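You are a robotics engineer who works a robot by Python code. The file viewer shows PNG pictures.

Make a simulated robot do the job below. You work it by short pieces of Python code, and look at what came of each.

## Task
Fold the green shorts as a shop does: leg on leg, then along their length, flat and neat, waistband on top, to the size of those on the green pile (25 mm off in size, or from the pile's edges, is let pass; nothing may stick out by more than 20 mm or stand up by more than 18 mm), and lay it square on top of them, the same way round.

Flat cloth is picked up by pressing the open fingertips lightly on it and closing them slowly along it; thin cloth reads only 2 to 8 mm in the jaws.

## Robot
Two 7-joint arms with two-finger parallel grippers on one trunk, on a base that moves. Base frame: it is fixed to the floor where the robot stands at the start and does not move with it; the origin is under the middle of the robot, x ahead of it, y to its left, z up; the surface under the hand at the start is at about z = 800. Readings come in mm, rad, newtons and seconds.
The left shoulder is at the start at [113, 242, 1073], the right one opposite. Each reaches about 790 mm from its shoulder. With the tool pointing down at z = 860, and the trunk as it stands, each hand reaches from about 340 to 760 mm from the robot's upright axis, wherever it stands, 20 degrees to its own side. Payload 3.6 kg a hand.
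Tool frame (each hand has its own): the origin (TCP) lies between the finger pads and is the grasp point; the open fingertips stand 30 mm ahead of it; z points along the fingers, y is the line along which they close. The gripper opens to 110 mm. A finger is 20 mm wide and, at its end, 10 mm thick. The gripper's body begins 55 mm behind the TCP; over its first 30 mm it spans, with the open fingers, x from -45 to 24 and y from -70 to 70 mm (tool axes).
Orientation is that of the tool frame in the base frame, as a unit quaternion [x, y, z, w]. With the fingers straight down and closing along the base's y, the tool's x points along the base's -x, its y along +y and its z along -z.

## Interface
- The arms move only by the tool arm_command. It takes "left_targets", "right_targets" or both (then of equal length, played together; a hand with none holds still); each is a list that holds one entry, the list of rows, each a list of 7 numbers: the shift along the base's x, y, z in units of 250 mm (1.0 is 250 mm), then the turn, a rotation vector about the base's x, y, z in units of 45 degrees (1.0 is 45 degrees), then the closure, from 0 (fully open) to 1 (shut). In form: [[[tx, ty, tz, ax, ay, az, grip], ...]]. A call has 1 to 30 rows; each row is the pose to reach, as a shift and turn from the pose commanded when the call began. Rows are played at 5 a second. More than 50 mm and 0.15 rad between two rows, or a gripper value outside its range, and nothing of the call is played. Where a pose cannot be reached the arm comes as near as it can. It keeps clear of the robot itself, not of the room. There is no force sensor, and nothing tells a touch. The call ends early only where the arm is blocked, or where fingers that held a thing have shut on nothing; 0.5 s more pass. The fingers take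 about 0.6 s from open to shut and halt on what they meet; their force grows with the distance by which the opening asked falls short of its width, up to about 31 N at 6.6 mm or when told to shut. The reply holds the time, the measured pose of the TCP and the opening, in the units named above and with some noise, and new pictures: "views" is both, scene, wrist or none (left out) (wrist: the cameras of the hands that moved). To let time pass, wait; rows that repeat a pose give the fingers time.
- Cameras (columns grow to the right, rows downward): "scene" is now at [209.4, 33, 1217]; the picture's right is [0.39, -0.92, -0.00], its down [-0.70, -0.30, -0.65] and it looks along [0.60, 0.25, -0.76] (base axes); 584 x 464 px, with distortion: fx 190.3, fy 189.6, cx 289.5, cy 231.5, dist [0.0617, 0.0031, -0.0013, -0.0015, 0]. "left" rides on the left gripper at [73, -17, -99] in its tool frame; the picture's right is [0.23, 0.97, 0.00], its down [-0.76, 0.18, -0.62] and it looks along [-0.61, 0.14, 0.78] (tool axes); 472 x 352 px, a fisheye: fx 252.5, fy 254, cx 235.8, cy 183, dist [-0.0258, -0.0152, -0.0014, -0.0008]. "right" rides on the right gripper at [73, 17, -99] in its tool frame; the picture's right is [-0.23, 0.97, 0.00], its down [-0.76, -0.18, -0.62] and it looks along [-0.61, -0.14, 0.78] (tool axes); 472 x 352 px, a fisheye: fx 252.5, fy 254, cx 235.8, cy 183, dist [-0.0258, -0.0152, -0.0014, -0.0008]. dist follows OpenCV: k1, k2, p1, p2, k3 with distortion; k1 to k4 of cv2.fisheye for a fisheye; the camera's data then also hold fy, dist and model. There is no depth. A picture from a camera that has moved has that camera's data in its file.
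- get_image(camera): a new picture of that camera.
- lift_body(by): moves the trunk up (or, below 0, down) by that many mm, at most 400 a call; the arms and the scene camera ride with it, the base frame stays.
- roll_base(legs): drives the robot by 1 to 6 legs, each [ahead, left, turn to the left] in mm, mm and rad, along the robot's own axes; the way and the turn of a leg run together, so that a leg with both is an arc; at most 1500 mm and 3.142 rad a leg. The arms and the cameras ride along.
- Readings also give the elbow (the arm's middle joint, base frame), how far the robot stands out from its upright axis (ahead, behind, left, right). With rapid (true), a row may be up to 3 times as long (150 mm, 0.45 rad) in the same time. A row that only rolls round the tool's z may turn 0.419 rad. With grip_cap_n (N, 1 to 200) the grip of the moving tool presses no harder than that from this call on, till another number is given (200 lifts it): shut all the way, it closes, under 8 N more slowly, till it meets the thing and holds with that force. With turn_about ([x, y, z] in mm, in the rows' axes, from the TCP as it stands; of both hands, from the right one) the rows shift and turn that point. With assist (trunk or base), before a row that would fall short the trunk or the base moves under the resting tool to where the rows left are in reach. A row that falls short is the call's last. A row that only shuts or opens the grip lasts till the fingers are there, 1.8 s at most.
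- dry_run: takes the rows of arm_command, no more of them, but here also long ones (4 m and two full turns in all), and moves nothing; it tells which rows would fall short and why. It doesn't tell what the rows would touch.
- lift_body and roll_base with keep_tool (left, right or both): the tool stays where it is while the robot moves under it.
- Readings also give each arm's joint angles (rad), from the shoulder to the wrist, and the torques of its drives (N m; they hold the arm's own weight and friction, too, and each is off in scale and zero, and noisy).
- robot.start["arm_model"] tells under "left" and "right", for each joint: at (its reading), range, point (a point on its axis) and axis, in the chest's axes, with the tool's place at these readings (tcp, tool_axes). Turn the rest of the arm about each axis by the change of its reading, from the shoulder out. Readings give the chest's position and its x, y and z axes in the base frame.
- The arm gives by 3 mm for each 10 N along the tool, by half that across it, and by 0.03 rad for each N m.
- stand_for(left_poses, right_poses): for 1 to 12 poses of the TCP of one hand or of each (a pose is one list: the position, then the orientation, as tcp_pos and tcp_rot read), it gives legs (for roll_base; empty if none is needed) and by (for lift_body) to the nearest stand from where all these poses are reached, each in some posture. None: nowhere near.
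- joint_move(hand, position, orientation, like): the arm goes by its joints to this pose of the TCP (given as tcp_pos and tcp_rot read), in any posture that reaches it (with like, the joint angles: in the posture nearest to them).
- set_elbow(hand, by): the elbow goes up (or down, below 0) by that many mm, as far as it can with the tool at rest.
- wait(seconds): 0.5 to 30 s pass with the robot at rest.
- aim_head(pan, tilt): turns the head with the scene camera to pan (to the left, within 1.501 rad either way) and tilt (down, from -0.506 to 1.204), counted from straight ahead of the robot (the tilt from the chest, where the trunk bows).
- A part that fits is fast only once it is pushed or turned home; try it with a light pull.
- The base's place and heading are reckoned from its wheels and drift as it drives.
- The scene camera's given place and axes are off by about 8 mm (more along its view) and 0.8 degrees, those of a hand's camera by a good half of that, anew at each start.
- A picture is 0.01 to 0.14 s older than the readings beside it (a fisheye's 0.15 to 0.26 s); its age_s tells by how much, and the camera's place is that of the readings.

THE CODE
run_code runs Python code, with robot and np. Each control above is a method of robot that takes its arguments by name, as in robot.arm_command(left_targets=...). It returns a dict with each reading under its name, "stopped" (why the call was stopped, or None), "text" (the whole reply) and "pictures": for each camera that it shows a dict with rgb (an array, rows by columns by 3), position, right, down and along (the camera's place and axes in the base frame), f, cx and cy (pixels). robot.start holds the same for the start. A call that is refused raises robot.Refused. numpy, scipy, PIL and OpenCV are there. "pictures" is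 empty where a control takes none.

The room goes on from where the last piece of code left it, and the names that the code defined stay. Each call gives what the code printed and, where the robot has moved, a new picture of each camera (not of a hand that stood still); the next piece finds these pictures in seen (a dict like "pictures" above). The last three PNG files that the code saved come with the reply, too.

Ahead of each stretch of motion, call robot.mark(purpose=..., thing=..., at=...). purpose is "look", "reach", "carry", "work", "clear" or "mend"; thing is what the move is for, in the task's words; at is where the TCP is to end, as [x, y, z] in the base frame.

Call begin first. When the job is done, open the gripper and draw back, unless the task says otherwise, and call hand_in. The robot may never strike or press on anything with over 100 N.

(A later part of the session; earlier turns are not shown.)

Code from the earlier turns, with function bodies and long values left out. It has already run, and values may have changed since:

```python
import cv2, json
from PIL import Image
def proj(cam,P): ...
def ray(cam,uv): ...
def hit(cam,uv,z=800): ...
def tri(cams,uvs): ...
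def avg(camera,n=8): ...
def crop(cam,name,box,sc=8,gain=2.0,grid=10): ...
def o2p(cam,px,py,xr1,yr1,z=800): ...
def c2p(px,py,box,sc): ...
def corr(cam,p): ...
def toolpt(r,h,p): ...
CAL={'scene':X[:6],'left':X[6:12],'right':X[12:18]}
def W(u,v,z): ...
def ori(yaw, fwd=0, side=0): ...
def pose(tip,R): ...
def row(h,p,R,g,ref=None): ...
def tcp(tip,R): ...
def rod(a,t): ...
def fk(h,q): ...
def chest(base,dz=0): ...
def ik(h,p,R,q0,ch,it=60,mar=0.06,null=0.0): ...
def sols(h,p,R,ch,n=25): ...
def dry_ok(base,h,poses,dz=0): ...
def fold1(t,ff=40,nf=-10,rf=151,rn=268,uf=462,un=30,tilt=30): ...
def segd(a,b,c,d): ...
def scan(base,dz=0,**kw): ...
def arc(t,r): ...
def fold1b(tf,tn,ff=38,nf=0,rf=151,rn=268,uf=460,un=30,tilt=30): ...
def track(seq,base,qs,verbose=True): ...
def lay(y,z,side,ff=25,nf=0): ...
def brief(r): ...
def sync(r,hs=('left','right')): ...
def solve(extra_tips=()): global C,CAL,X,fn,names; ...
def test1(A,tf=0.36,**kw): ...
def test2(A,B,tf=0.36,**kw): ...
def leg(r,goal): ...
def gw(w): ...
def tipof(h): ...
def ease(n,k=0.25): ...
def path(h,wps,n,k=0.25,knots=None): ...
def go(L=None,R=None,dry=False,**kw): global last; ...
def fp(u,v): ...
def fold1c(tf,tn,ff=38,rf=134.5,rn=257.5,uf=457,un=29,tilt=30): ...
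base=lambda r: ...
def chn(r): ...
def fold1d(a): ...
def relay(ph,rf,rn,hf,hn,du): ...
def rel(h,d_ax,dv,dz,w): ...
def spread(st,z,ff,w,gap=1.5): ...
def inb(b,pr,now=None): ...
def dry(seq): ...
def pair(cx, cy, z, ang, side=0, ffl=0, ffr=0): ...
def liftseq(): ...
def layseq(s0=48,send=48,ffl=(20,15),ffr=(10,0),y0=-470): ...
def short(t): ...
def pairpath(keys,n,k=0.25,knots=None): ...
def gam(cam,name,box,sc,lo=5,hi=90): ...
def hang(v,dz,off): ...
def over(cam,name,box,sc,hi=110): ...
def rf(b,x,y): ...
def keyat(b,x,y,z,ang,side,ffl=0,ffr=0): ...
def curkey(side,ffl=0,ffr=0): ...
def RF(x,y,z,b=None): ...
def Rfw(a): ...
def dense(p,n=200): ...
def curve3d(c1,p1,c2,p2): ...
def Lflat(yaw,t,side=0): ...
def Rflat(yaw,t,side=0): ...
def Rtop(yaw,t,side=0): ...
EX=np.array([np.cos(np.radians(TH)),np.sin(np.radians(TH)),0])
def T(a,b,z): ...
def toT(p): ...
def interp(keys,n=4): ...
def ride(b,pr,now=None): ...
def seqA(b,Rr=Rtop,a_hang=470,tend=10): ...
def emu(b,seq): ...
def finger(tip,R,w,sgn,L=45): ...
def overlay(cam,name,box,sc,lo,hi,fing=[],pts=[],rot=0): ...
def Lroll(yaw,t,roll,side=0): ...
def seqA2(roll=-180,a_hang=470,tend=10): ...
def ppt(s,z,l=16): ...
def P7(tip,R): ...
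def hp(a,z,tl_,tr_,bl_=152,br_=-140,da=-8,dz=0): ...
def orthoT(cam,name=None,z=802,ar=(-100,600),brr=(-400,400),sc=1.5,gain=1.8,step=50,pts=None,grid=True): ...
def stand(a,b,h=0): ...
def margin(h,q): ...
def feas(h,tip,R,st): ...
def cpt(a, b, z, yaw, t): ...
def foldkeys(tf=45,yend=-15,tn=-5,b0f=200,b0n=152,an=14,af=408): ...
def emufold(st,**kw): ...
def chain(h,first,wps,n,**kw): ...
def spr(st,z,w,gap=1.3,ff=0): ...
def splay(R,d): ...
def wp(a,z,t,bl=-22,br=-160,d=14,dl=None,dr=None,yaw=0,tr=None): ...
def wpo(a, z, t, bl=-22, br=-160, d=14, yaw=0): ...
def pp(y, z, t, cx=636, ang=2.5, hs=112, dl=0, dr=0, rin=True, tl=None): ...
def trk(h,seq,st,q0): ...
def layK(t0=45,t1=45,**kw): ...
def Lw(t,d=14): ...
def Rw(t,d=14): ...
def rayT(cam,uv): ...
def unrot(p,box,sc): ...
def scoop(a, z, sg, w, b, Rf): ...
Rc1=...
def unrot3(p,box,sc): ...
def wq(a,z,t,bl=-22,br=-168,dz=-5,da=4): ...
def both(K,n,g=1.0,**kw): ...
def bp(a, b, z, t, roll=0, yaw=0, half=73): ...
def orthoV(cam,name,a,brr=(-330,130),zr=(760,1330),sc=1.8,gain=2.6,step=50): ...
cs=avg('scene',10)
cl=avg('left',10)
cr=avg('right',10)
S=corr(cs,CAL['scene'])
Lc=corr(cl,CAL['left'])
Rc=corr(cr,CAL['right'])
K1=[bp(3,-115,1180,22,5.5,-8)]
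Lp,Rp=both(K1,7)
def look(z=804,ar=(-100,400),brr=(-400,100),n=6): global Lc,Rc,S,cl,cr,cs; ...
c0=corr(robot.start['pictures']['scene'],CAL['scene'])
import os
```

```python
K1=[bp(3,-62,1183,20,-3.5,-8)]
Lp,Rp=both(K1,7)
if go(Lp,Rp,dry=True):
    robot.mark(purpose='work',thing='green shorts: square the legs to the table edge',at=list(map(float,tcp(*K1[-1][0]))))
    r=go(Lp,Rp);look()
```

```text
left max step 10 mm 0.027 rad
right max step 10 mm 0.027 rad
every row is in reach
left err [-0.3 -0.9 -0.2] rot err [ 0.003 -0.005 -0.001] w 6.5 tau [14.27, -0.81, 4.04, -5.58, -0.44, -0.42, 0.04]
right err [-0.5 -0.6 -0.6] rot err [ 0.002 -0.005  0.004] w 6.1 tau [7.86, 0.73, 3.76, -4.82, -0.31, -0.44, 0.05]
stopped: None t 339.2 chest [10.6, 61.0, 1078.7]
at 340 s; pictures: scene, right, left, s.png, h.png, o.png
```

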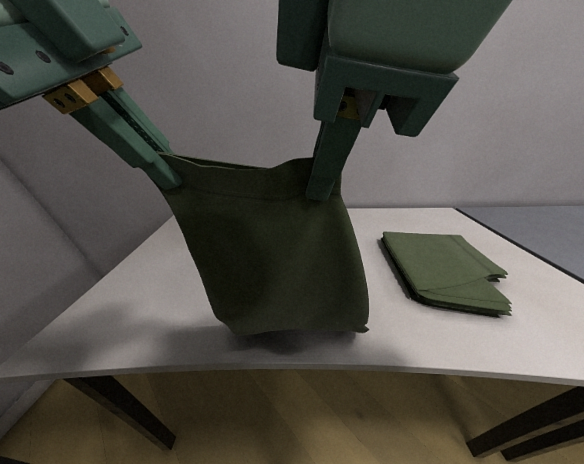

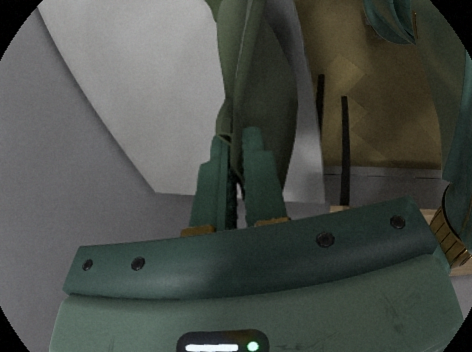

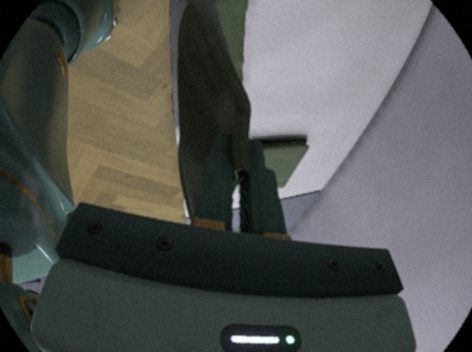

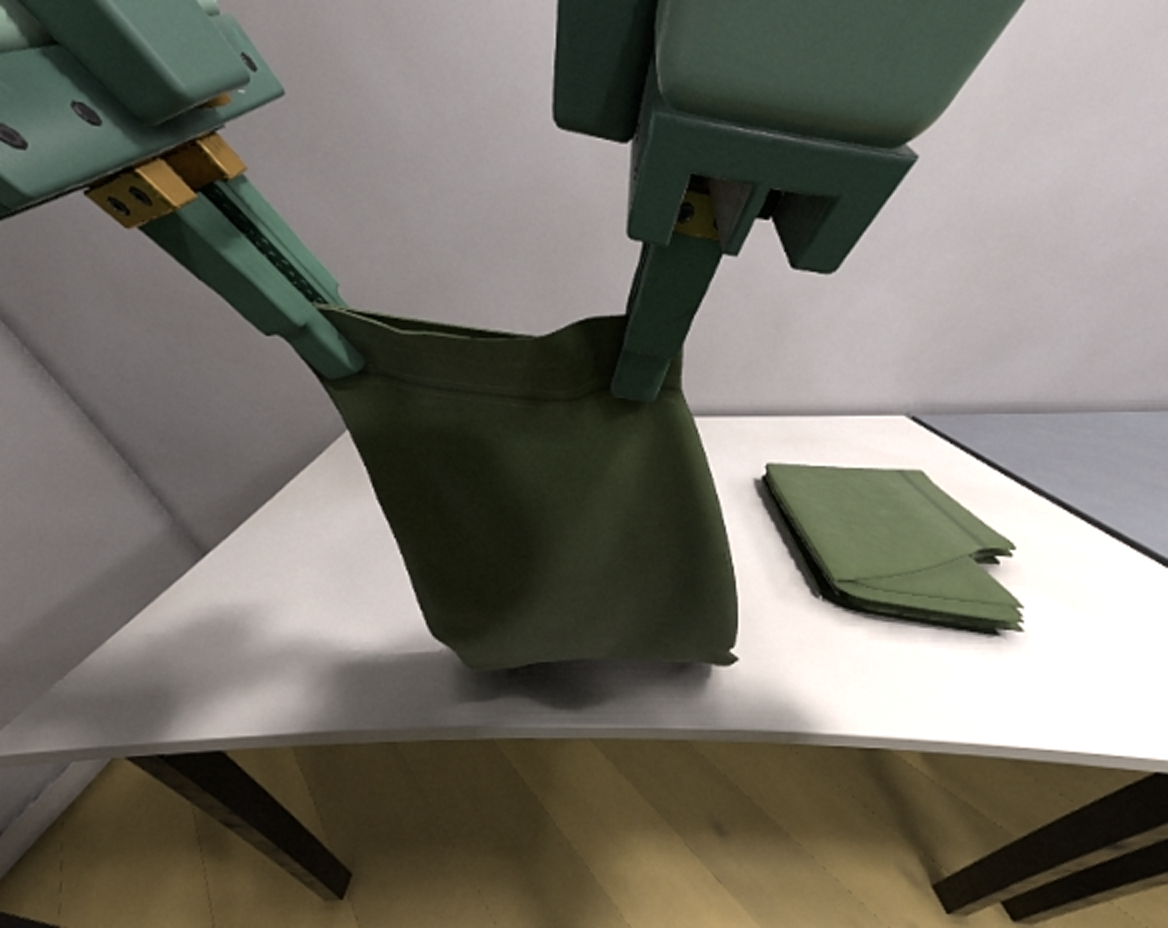

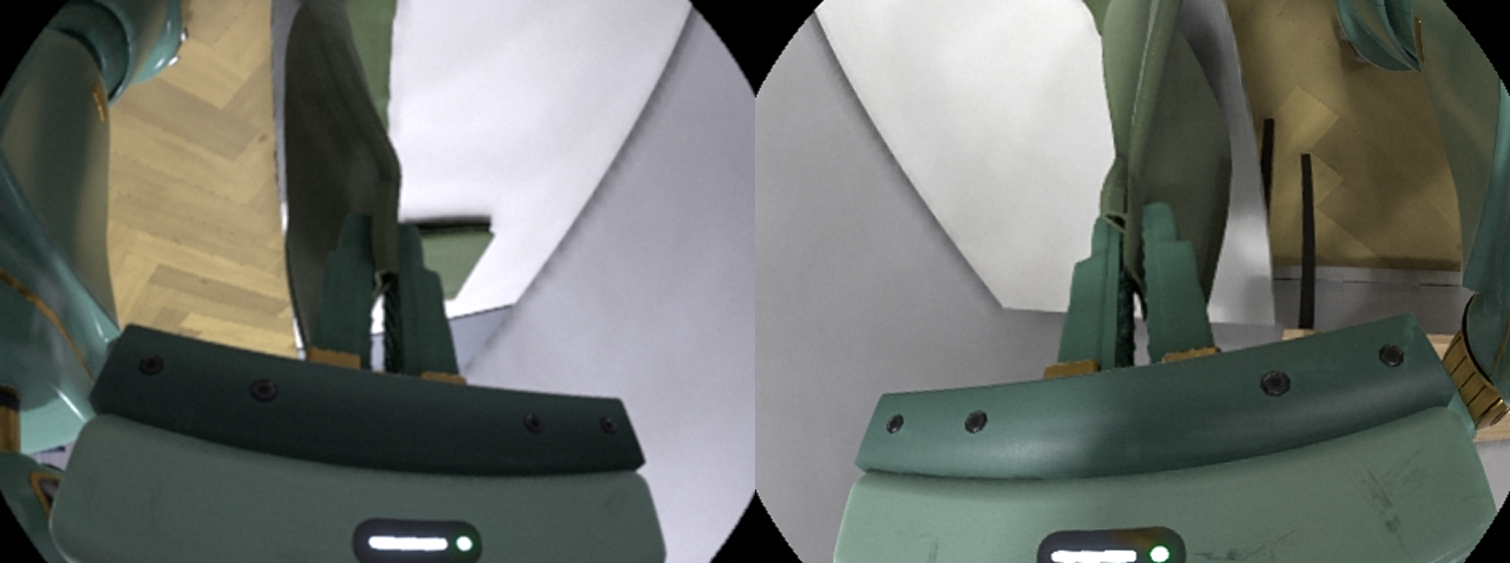

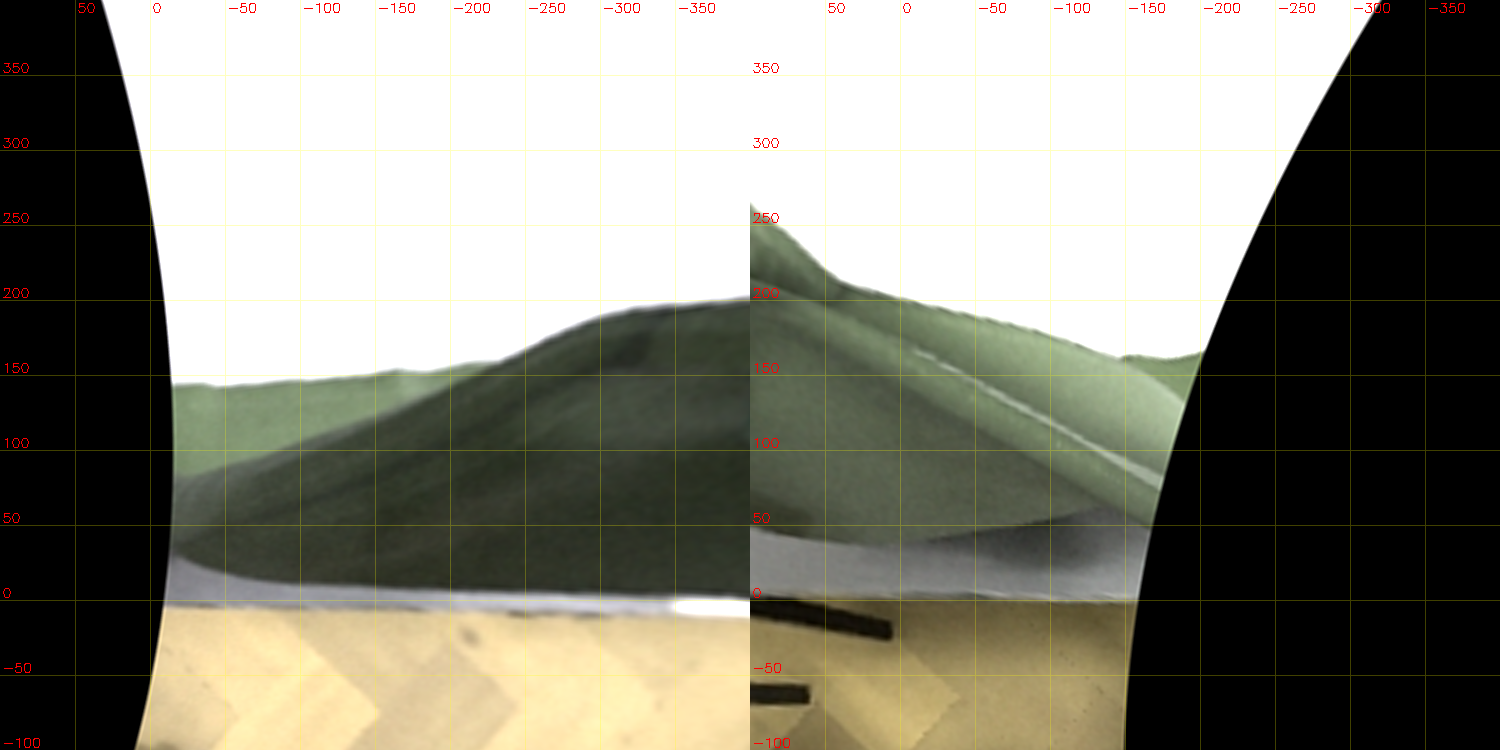

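```python
cr=avg('right',12);gam(cr,'b.png',(190,80,290,220),8,3,110);gam(cs,'c.png',(140,135,390,345),4.5,5,110)
cl=avg('left',12);gam(cl,'a.png',(150,0,290,210),5,3,110)
print(toT(tipof('left')),toT(tipof('right')))
for uv in[(216,317),(226,323),(235,334),(300,329.5),(362,332.5),(368,329),(163,190),(185,240),(203,285)]:
    d=ray(S,[uv])[0];o=S['position']
    print(uv,[toT(o+d*((a-toT(o)[0])/(d@EX))).round(0).tolist() for a in(10,30,50,70)],toT(hit(S,[uv],805)[0]).round(0))
```

```text
[  12.479   10.364 1182.919] [  -6.479 -134.364 1183.081]
(216, 317) [[10.0, 17.0, 946.0], [30.0, 30.0, 915.0], [50.0, 43.0, 883.0], [70.0, 55.0, 852.0]] [100.  74. 805.]
(226, 323) [[10.0, 4.0, 928.0], [30.0, 15.0, 894.0], [50.0, 26.0, 861.0], [70.0, 38.0, 827.0]] [ 83.  45. 805.]
(235, 334) [[10.0, -7.0, 892.0], [30.0, 4.0, 855.0], [50.0, 14.0, 818.0], [70.0, 24.0, 780.0]] [ 57.  17. 805.]
(300, 329.5) [[10.0, -127.0, 903.0], [30.0, -129.0, 867.0], [50.0, -131.0, 831.0], [70.0, -133.0, 795.0]] [  65. -133.  805.]
(362, 332.5) [[10.0, -242.0, 894.0], [30.0, -256.0, 857.0], [50.0, -270.0, 820.0], [70.0, -284.0, 784.0]] [  58. -276.  805.]
(368, 329) [[10.0, -251.0, 906.0], [30.0, -266.0, 870.0], [50.0, -280.0, 835.0], [70.0, -295.0, 799.0]] [  67. -293.  805.]
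(163, 190) [[10.0, 23.0, 1174.0], [30.0, 37.0, 1166.0], [50.0, 50.0, 1158.0], [70.0, 63.0, 1150.0]] [931. 639. 805.]
(185, 240) [[10.0, 21.0, 1109.0], [30.0, 34.0, 1095.0], [50.0, 47.0, 1080.0], [70.0, 61.0, 1065.0]] [425. 294. 805.]
(203, 285) [[10.0, 20.0, 1027.0], [30.0, 33.0, 1003.0], [50.0, 46.0, 980.0], [70.0, 59.0, 957.0]] [201. 144. 805.]
at 340 s; pictures: b.png, c.png, a.png
```

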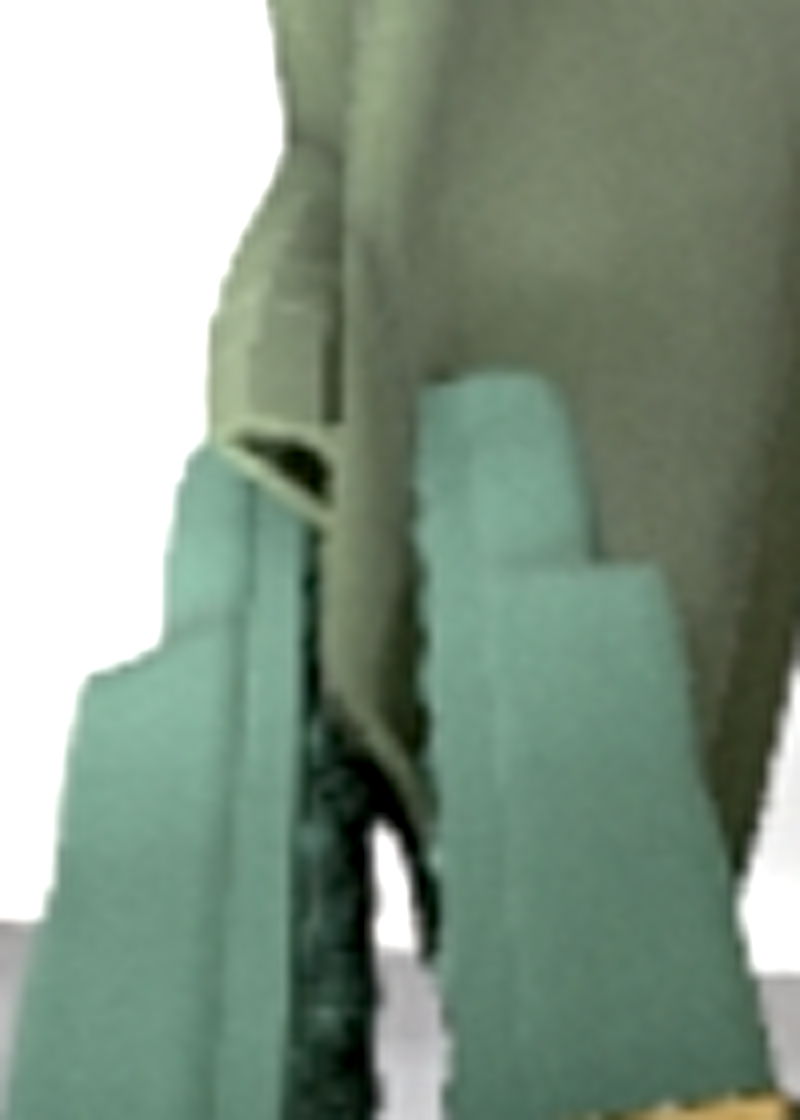

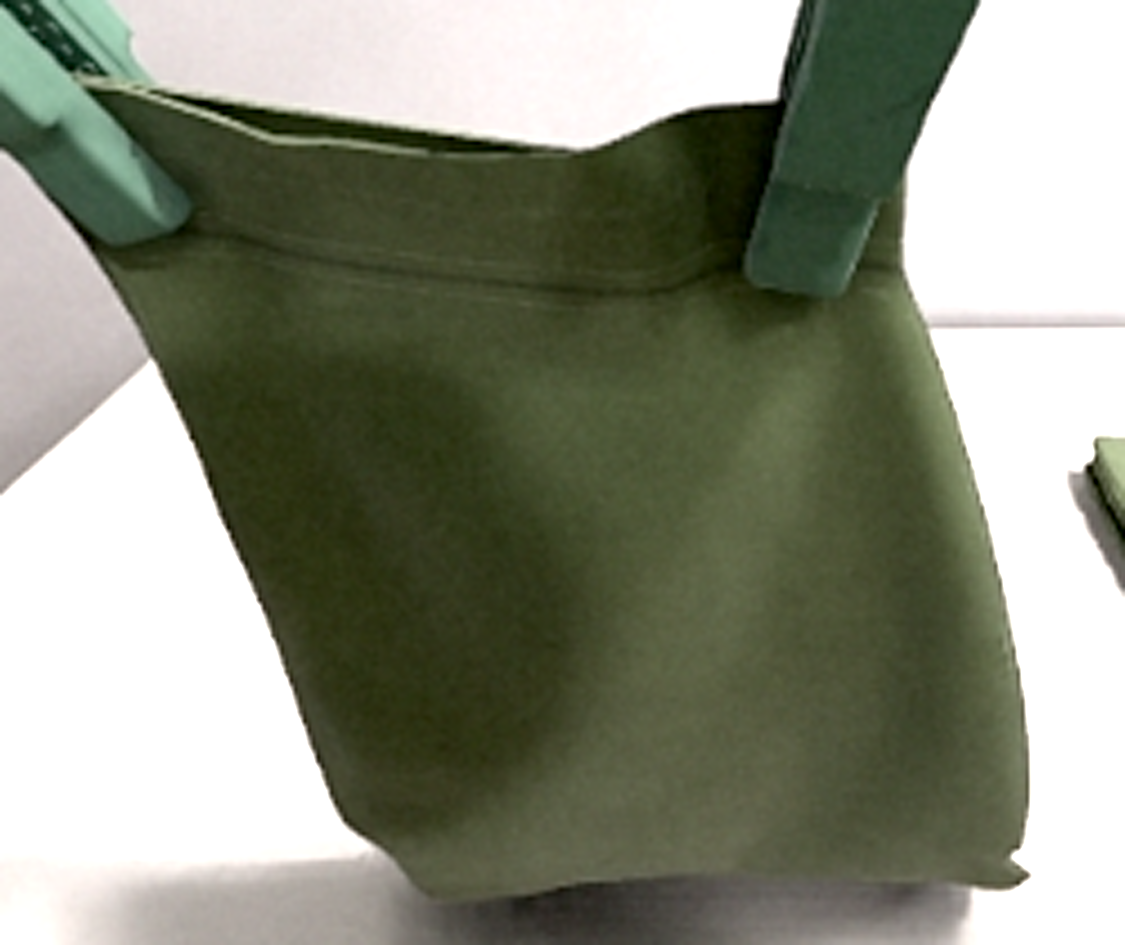

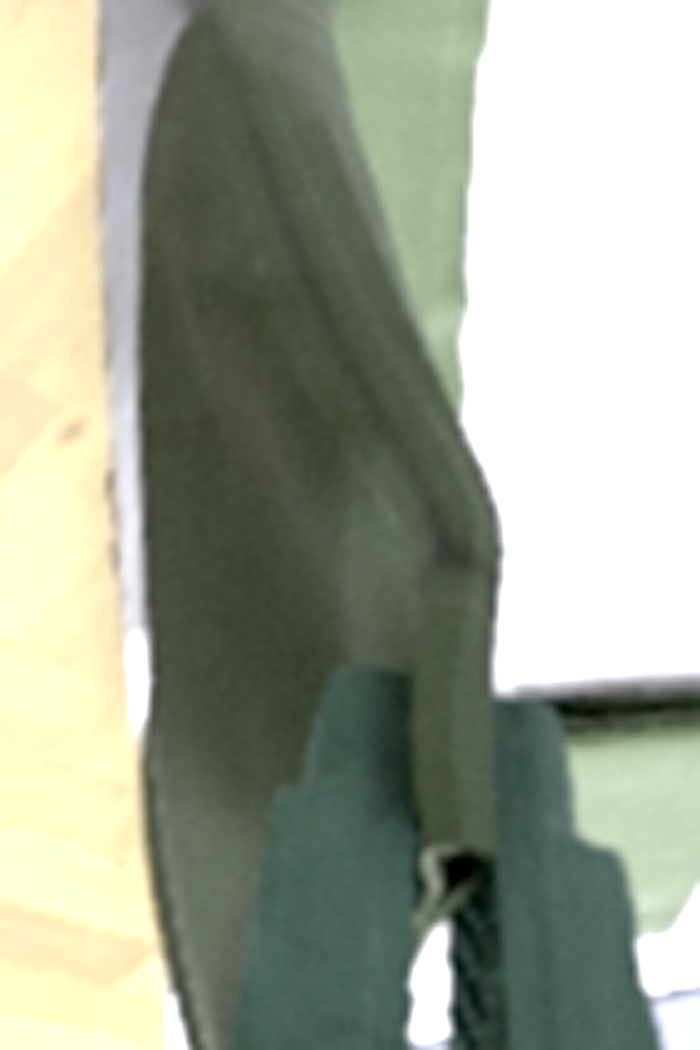

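```python
K1=[bp(-18,-60,1140,14,-3,-5),bp(-28,-58,1092,7,-2.5,-2),bp(-12,-56,1046,0,-2,1),bp(30,-53,1003,-8,-1.5,3),bp(76,-51,952,-16,-1,4.5),bp(117,-49,902,-23,-0.5,5.5)]
K2=[bp(150,-46,858,-30,0,5.5),bp(182,-44,830,-38,0,5.5)]
print(dry(K1+K2))
Lp,Rp=both(K1,20)
if go(Lp,Rp,dry=True):
    robot.mark(purpose='work',thing='green shorts: cross fold, waistband over the legs',at=list(map(float,tcp(*K1[-1][0]))))
    r=go(Lp,Rp);look(806,(-100,350),(-350,150))
```

```text
right hand would fall short: row 8 (row 8: joint 5 at its end (1 is at the shoulder); short by 33.0 mm and 0.105 rad; the last pose is in reach with the trunk moved by -100.0 mm; with assist the robot looks for a place from which the rows are in reach)
left max step 26 mm 0.052 rad
right max step 27 mm 0.052 rad
every row is in reach
left err [-0.6  0.1  0.9] rot err [-0.001 -0.007 -0.003] w 6.3 tau [20.06, 1.14, 6.39, 1.29, 0.4, 0.4, 0.02]
right err [-0.7 -0.6 -0.3] rot err [-0.    -0.004  0.003] w 6.1 tau [16.88, -0.69, 5.75, 0.26, 0.49, 0.16, 0.05]
stopped: None t 344.3 chest [11.0, 61.3, 1077.7]
at 344 s; pictures: scene, right, left, s.png, h.png, o.png
```

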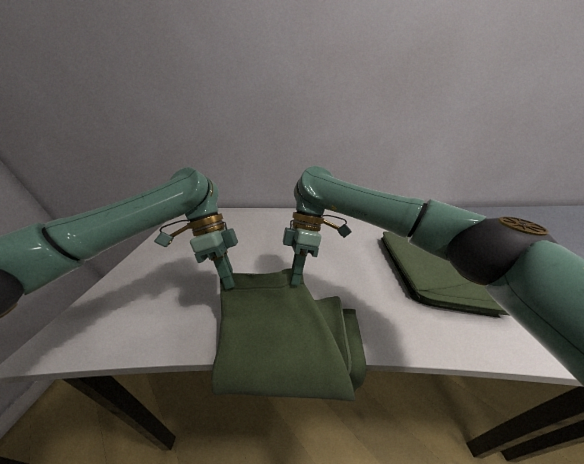

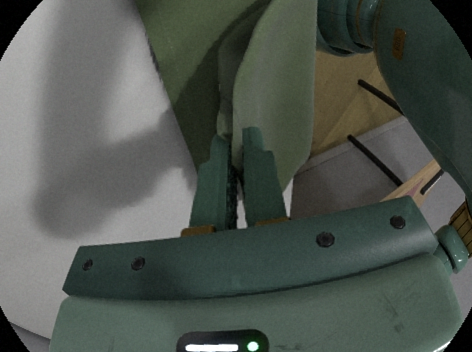

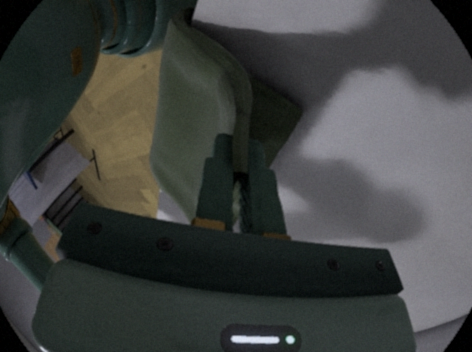

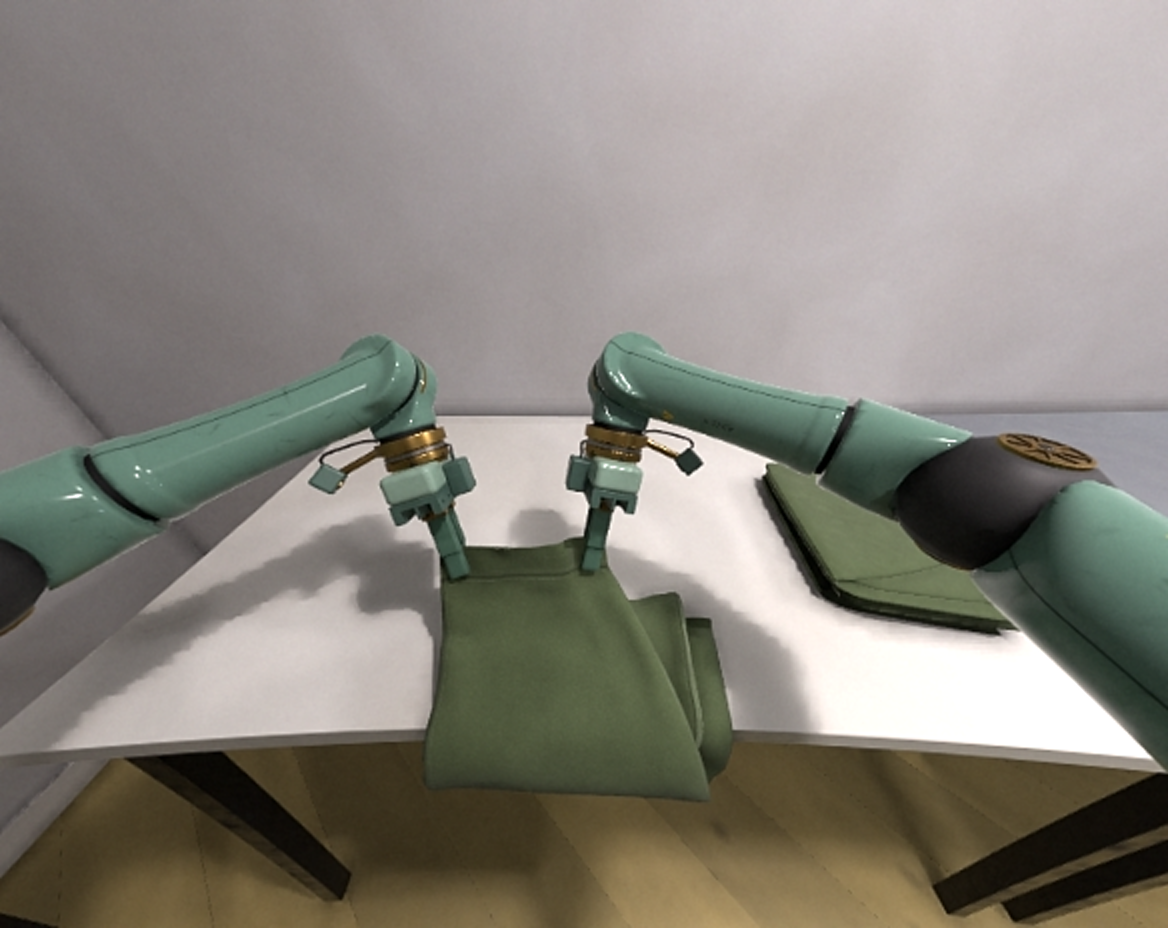

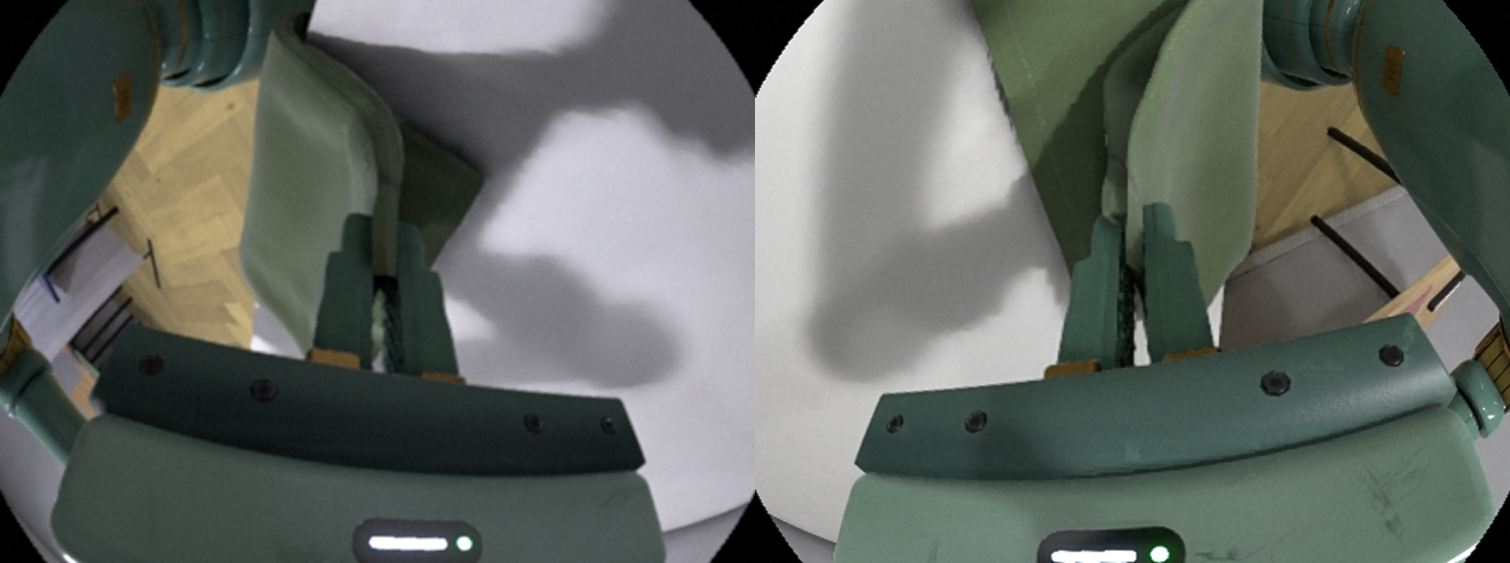

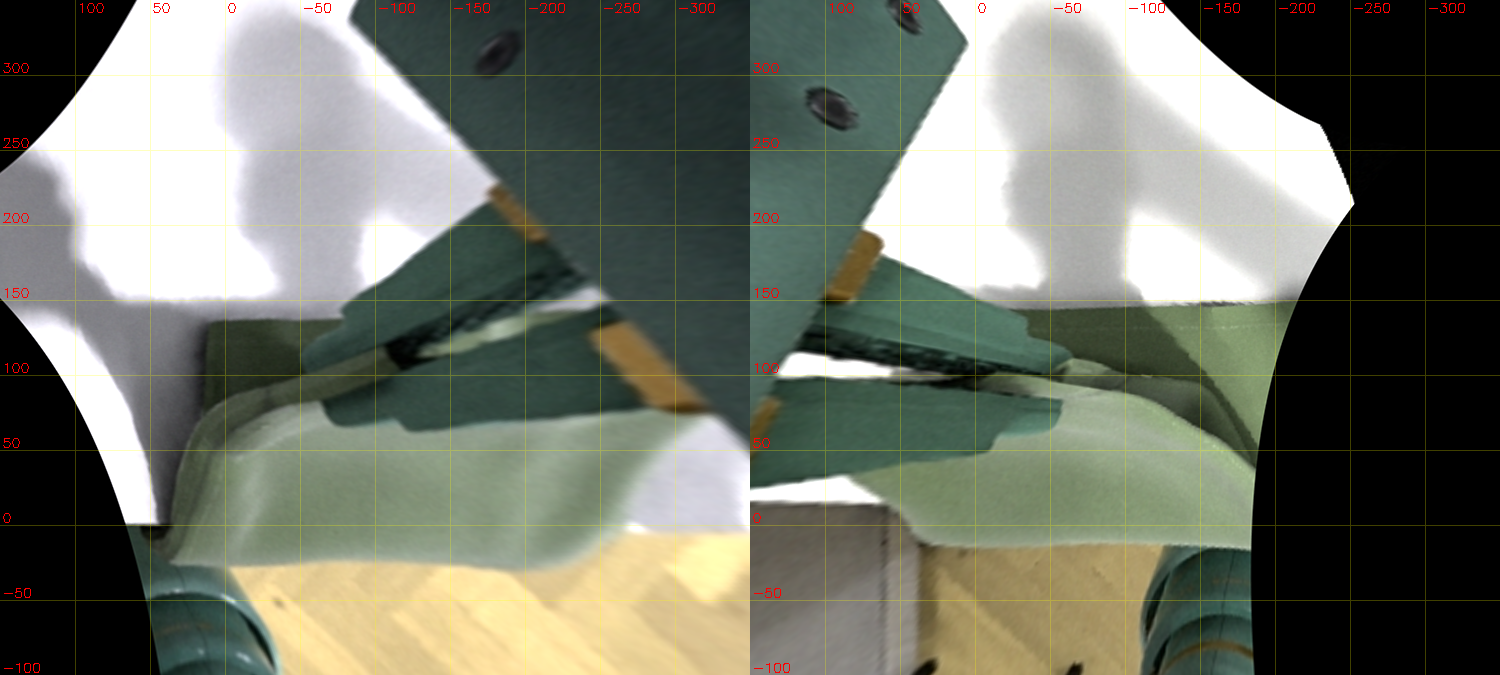

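```python
cs=avg('scene',16);S=corr(cs,CAL['scene'])
gam(cs,'c.png',(270,260,390,410),7,5,130)
orthoT(S,'o.png',806,(-120,300),(-350,120),2.2,1.8)
cr=avg('right',8);gam(cr,'b.png',(100,0,340,200),4.5,3,130)
```

```text
at 344 s; pictures: c.png, o.png, b.png
```

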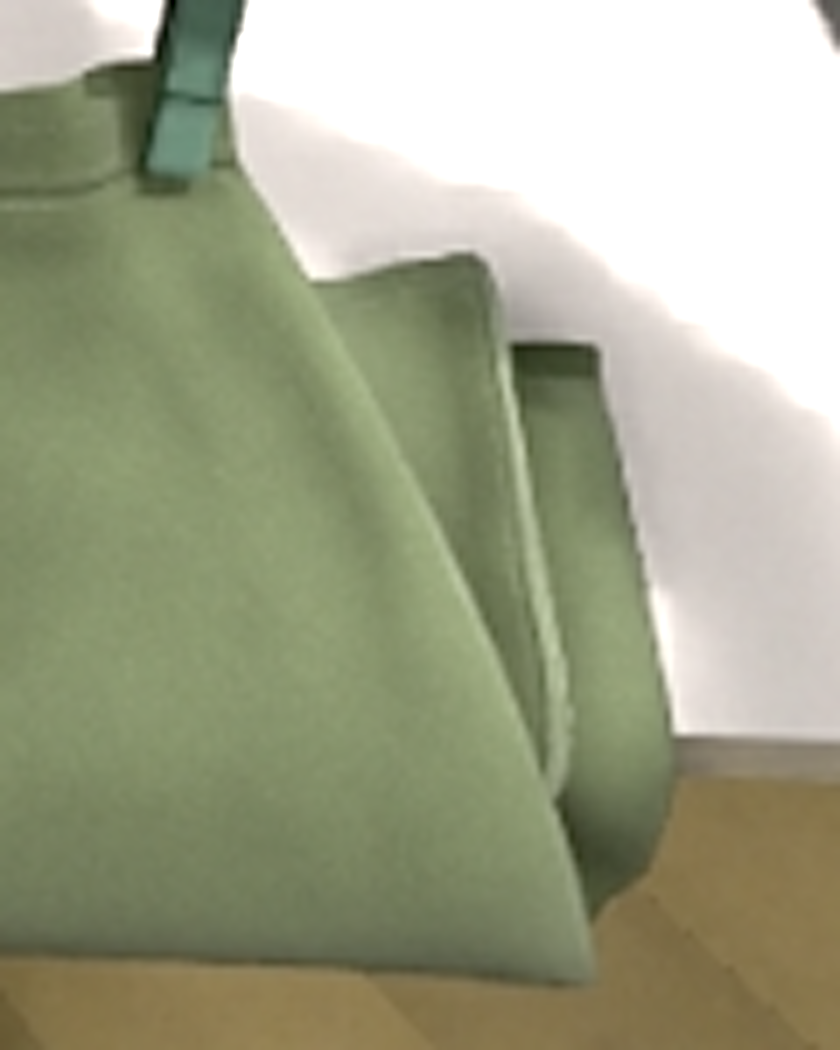

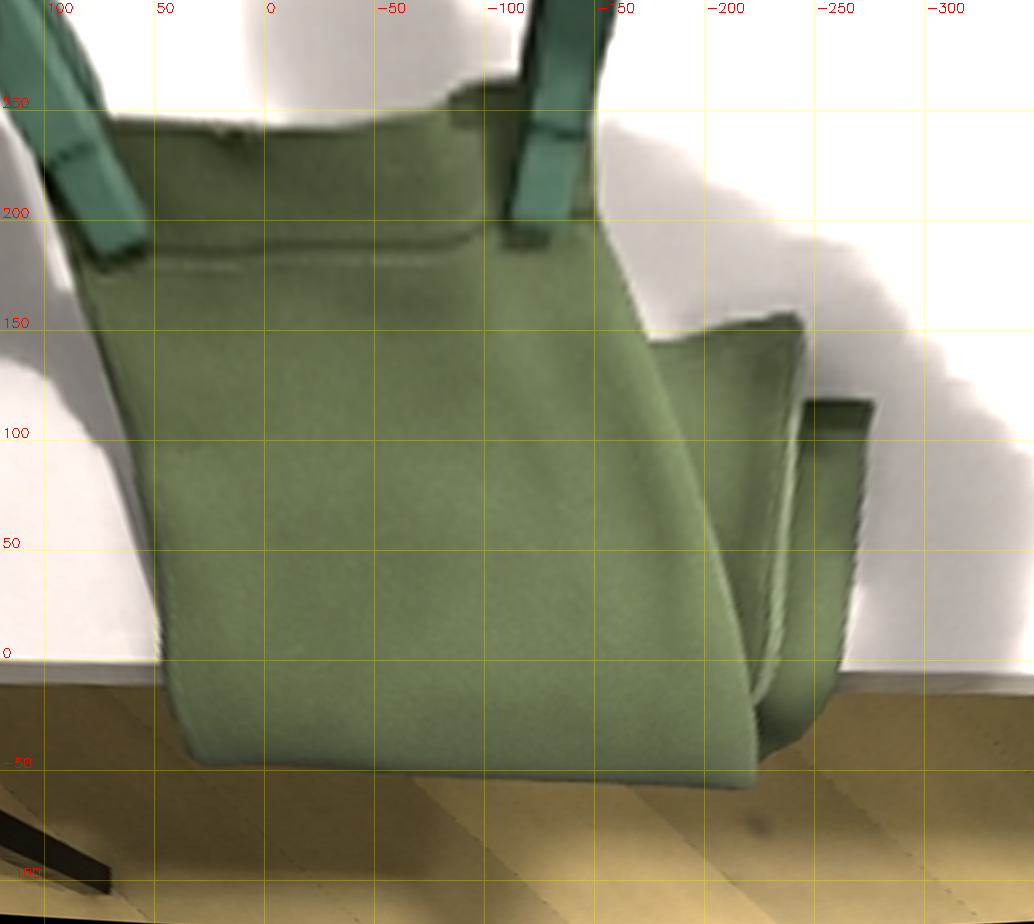

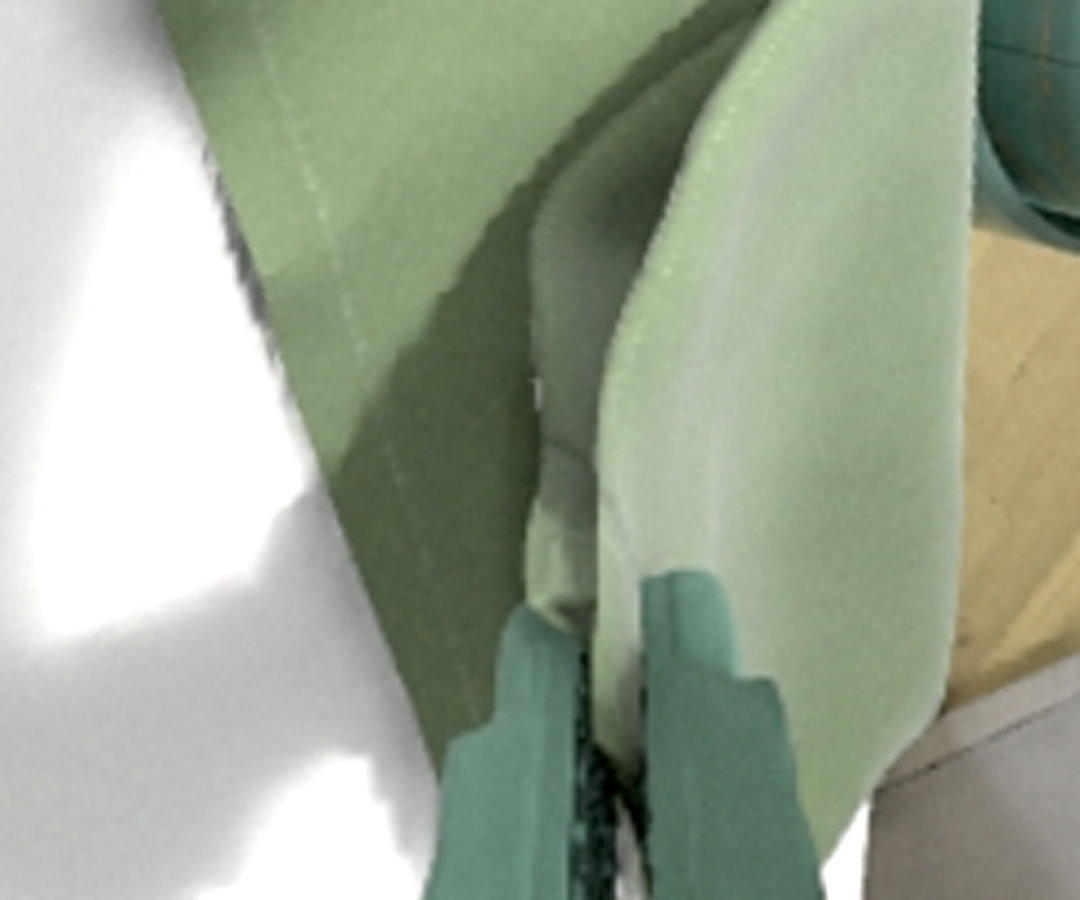

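```python
ims=[]
for n in['SD','R8','L8','L9','R9','cS','cL','cR','Rc0','Rs','Rc1']:
    c=globals()[n];im=np.clip(cv2.resize(c['rgb'],(472,352)).astype(float)*1.5,0,255).astype(np.uint8).copy();cv2.putText(im,n,(5,25),0,0.9,(255,0,0),2);ims.append(im)
ims.append(np.zeros_like(ims[0]))
Image.fromarray(np.vstack([np.hstack(ims[i:i+4]) for i in(0,4,8)])).save('a.png')
```

```text
at 344 s; pictures: a.png
```

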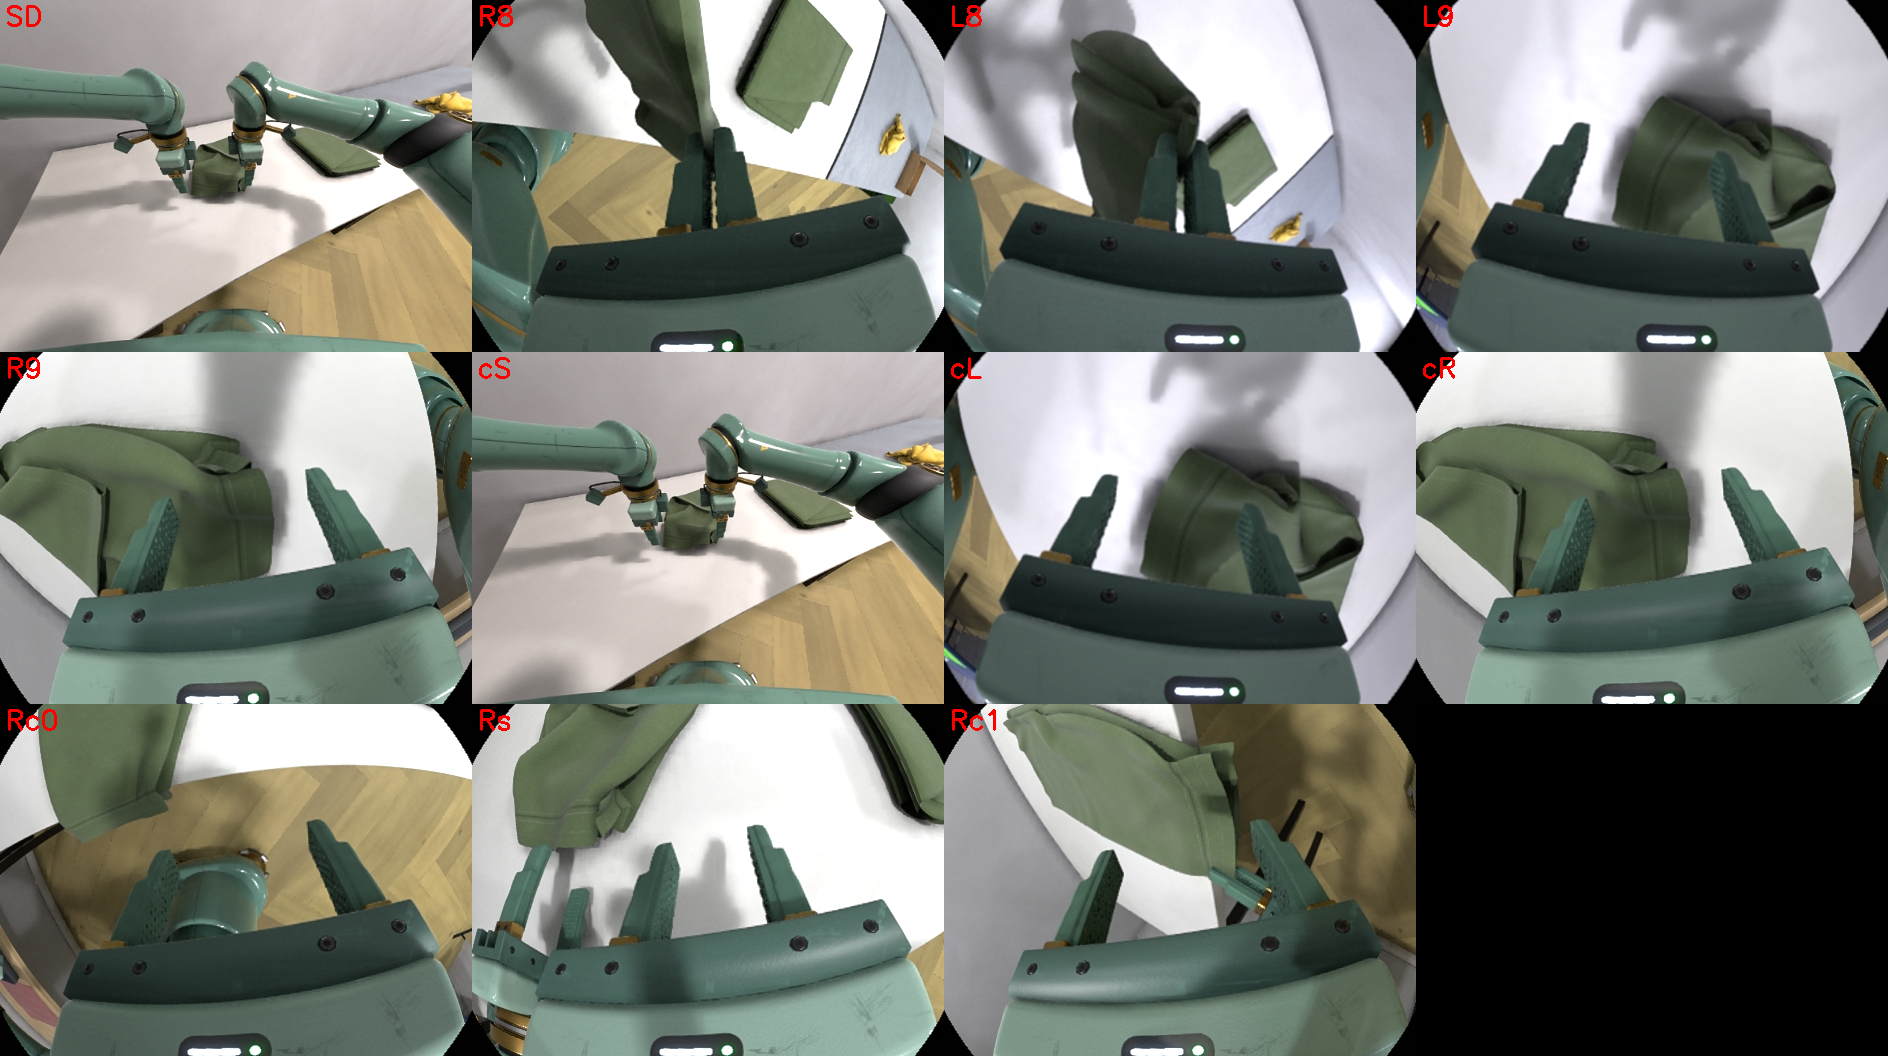

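```python
gam(Rc1,'a.png',(40,0,320,200),5,5,150)
print(toT(Rc1['position']))
```

```text
[-146.932 -280.794  968.06 ]
at 344 s; pictures: a.png
```

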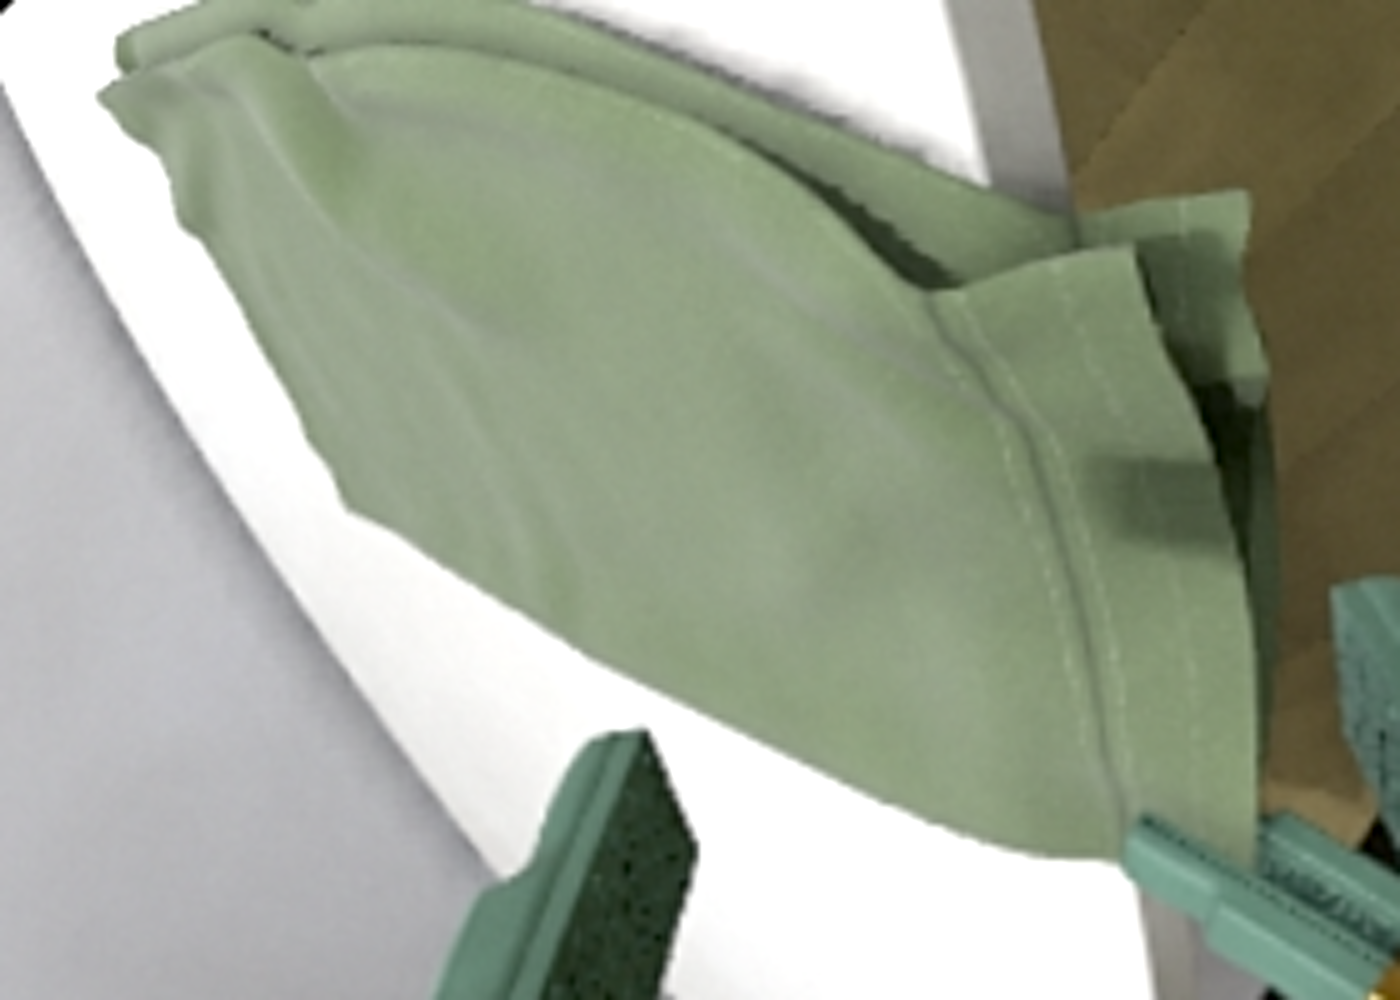

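```python
K2=[bp(146,-59,858,-28,0,4),bp(167,-51,822,-30,0,3)]
Lp,Rp=both(K2,8)
ok=go(Lp,Rp,dry=True)
if ok:
    robot.mark(purpose='work',thing='green shorts: cross fold, set the waistband down',at=list(map(float,tcp(*K2[-1][0]))))
    r=go(Lp,Rp);look(808,(-100,350),(-350,150))
    orthoT(S,'o.png',810,(-120,300),(-350,120),2.2,1.8)
```

```text
left max step 17 mm 0.028 rad
right max step 17 mm 0.028 rad
every row is in reach
left err [ 0.5 -0.2 -0.1] rot err [ 0.    -0.004 -0.001] w 6.3 tau [23.73, 0.15, 4.74, 1.91, 0.46, 0.1, -0.03]
right err [-0.5 -0.6 -0.2] rot err [ 0.003 -0.005 -0.001] w 6.3 tau [18.56, -1.68, 1.78, 1.42, 0.51, 0.07, 0.04]
stopped: None t 347.0 chest [10.5, 61.3, 1078.7]
at 347 s; pictures: scene, right, left, s.png, h.png, o.png
```

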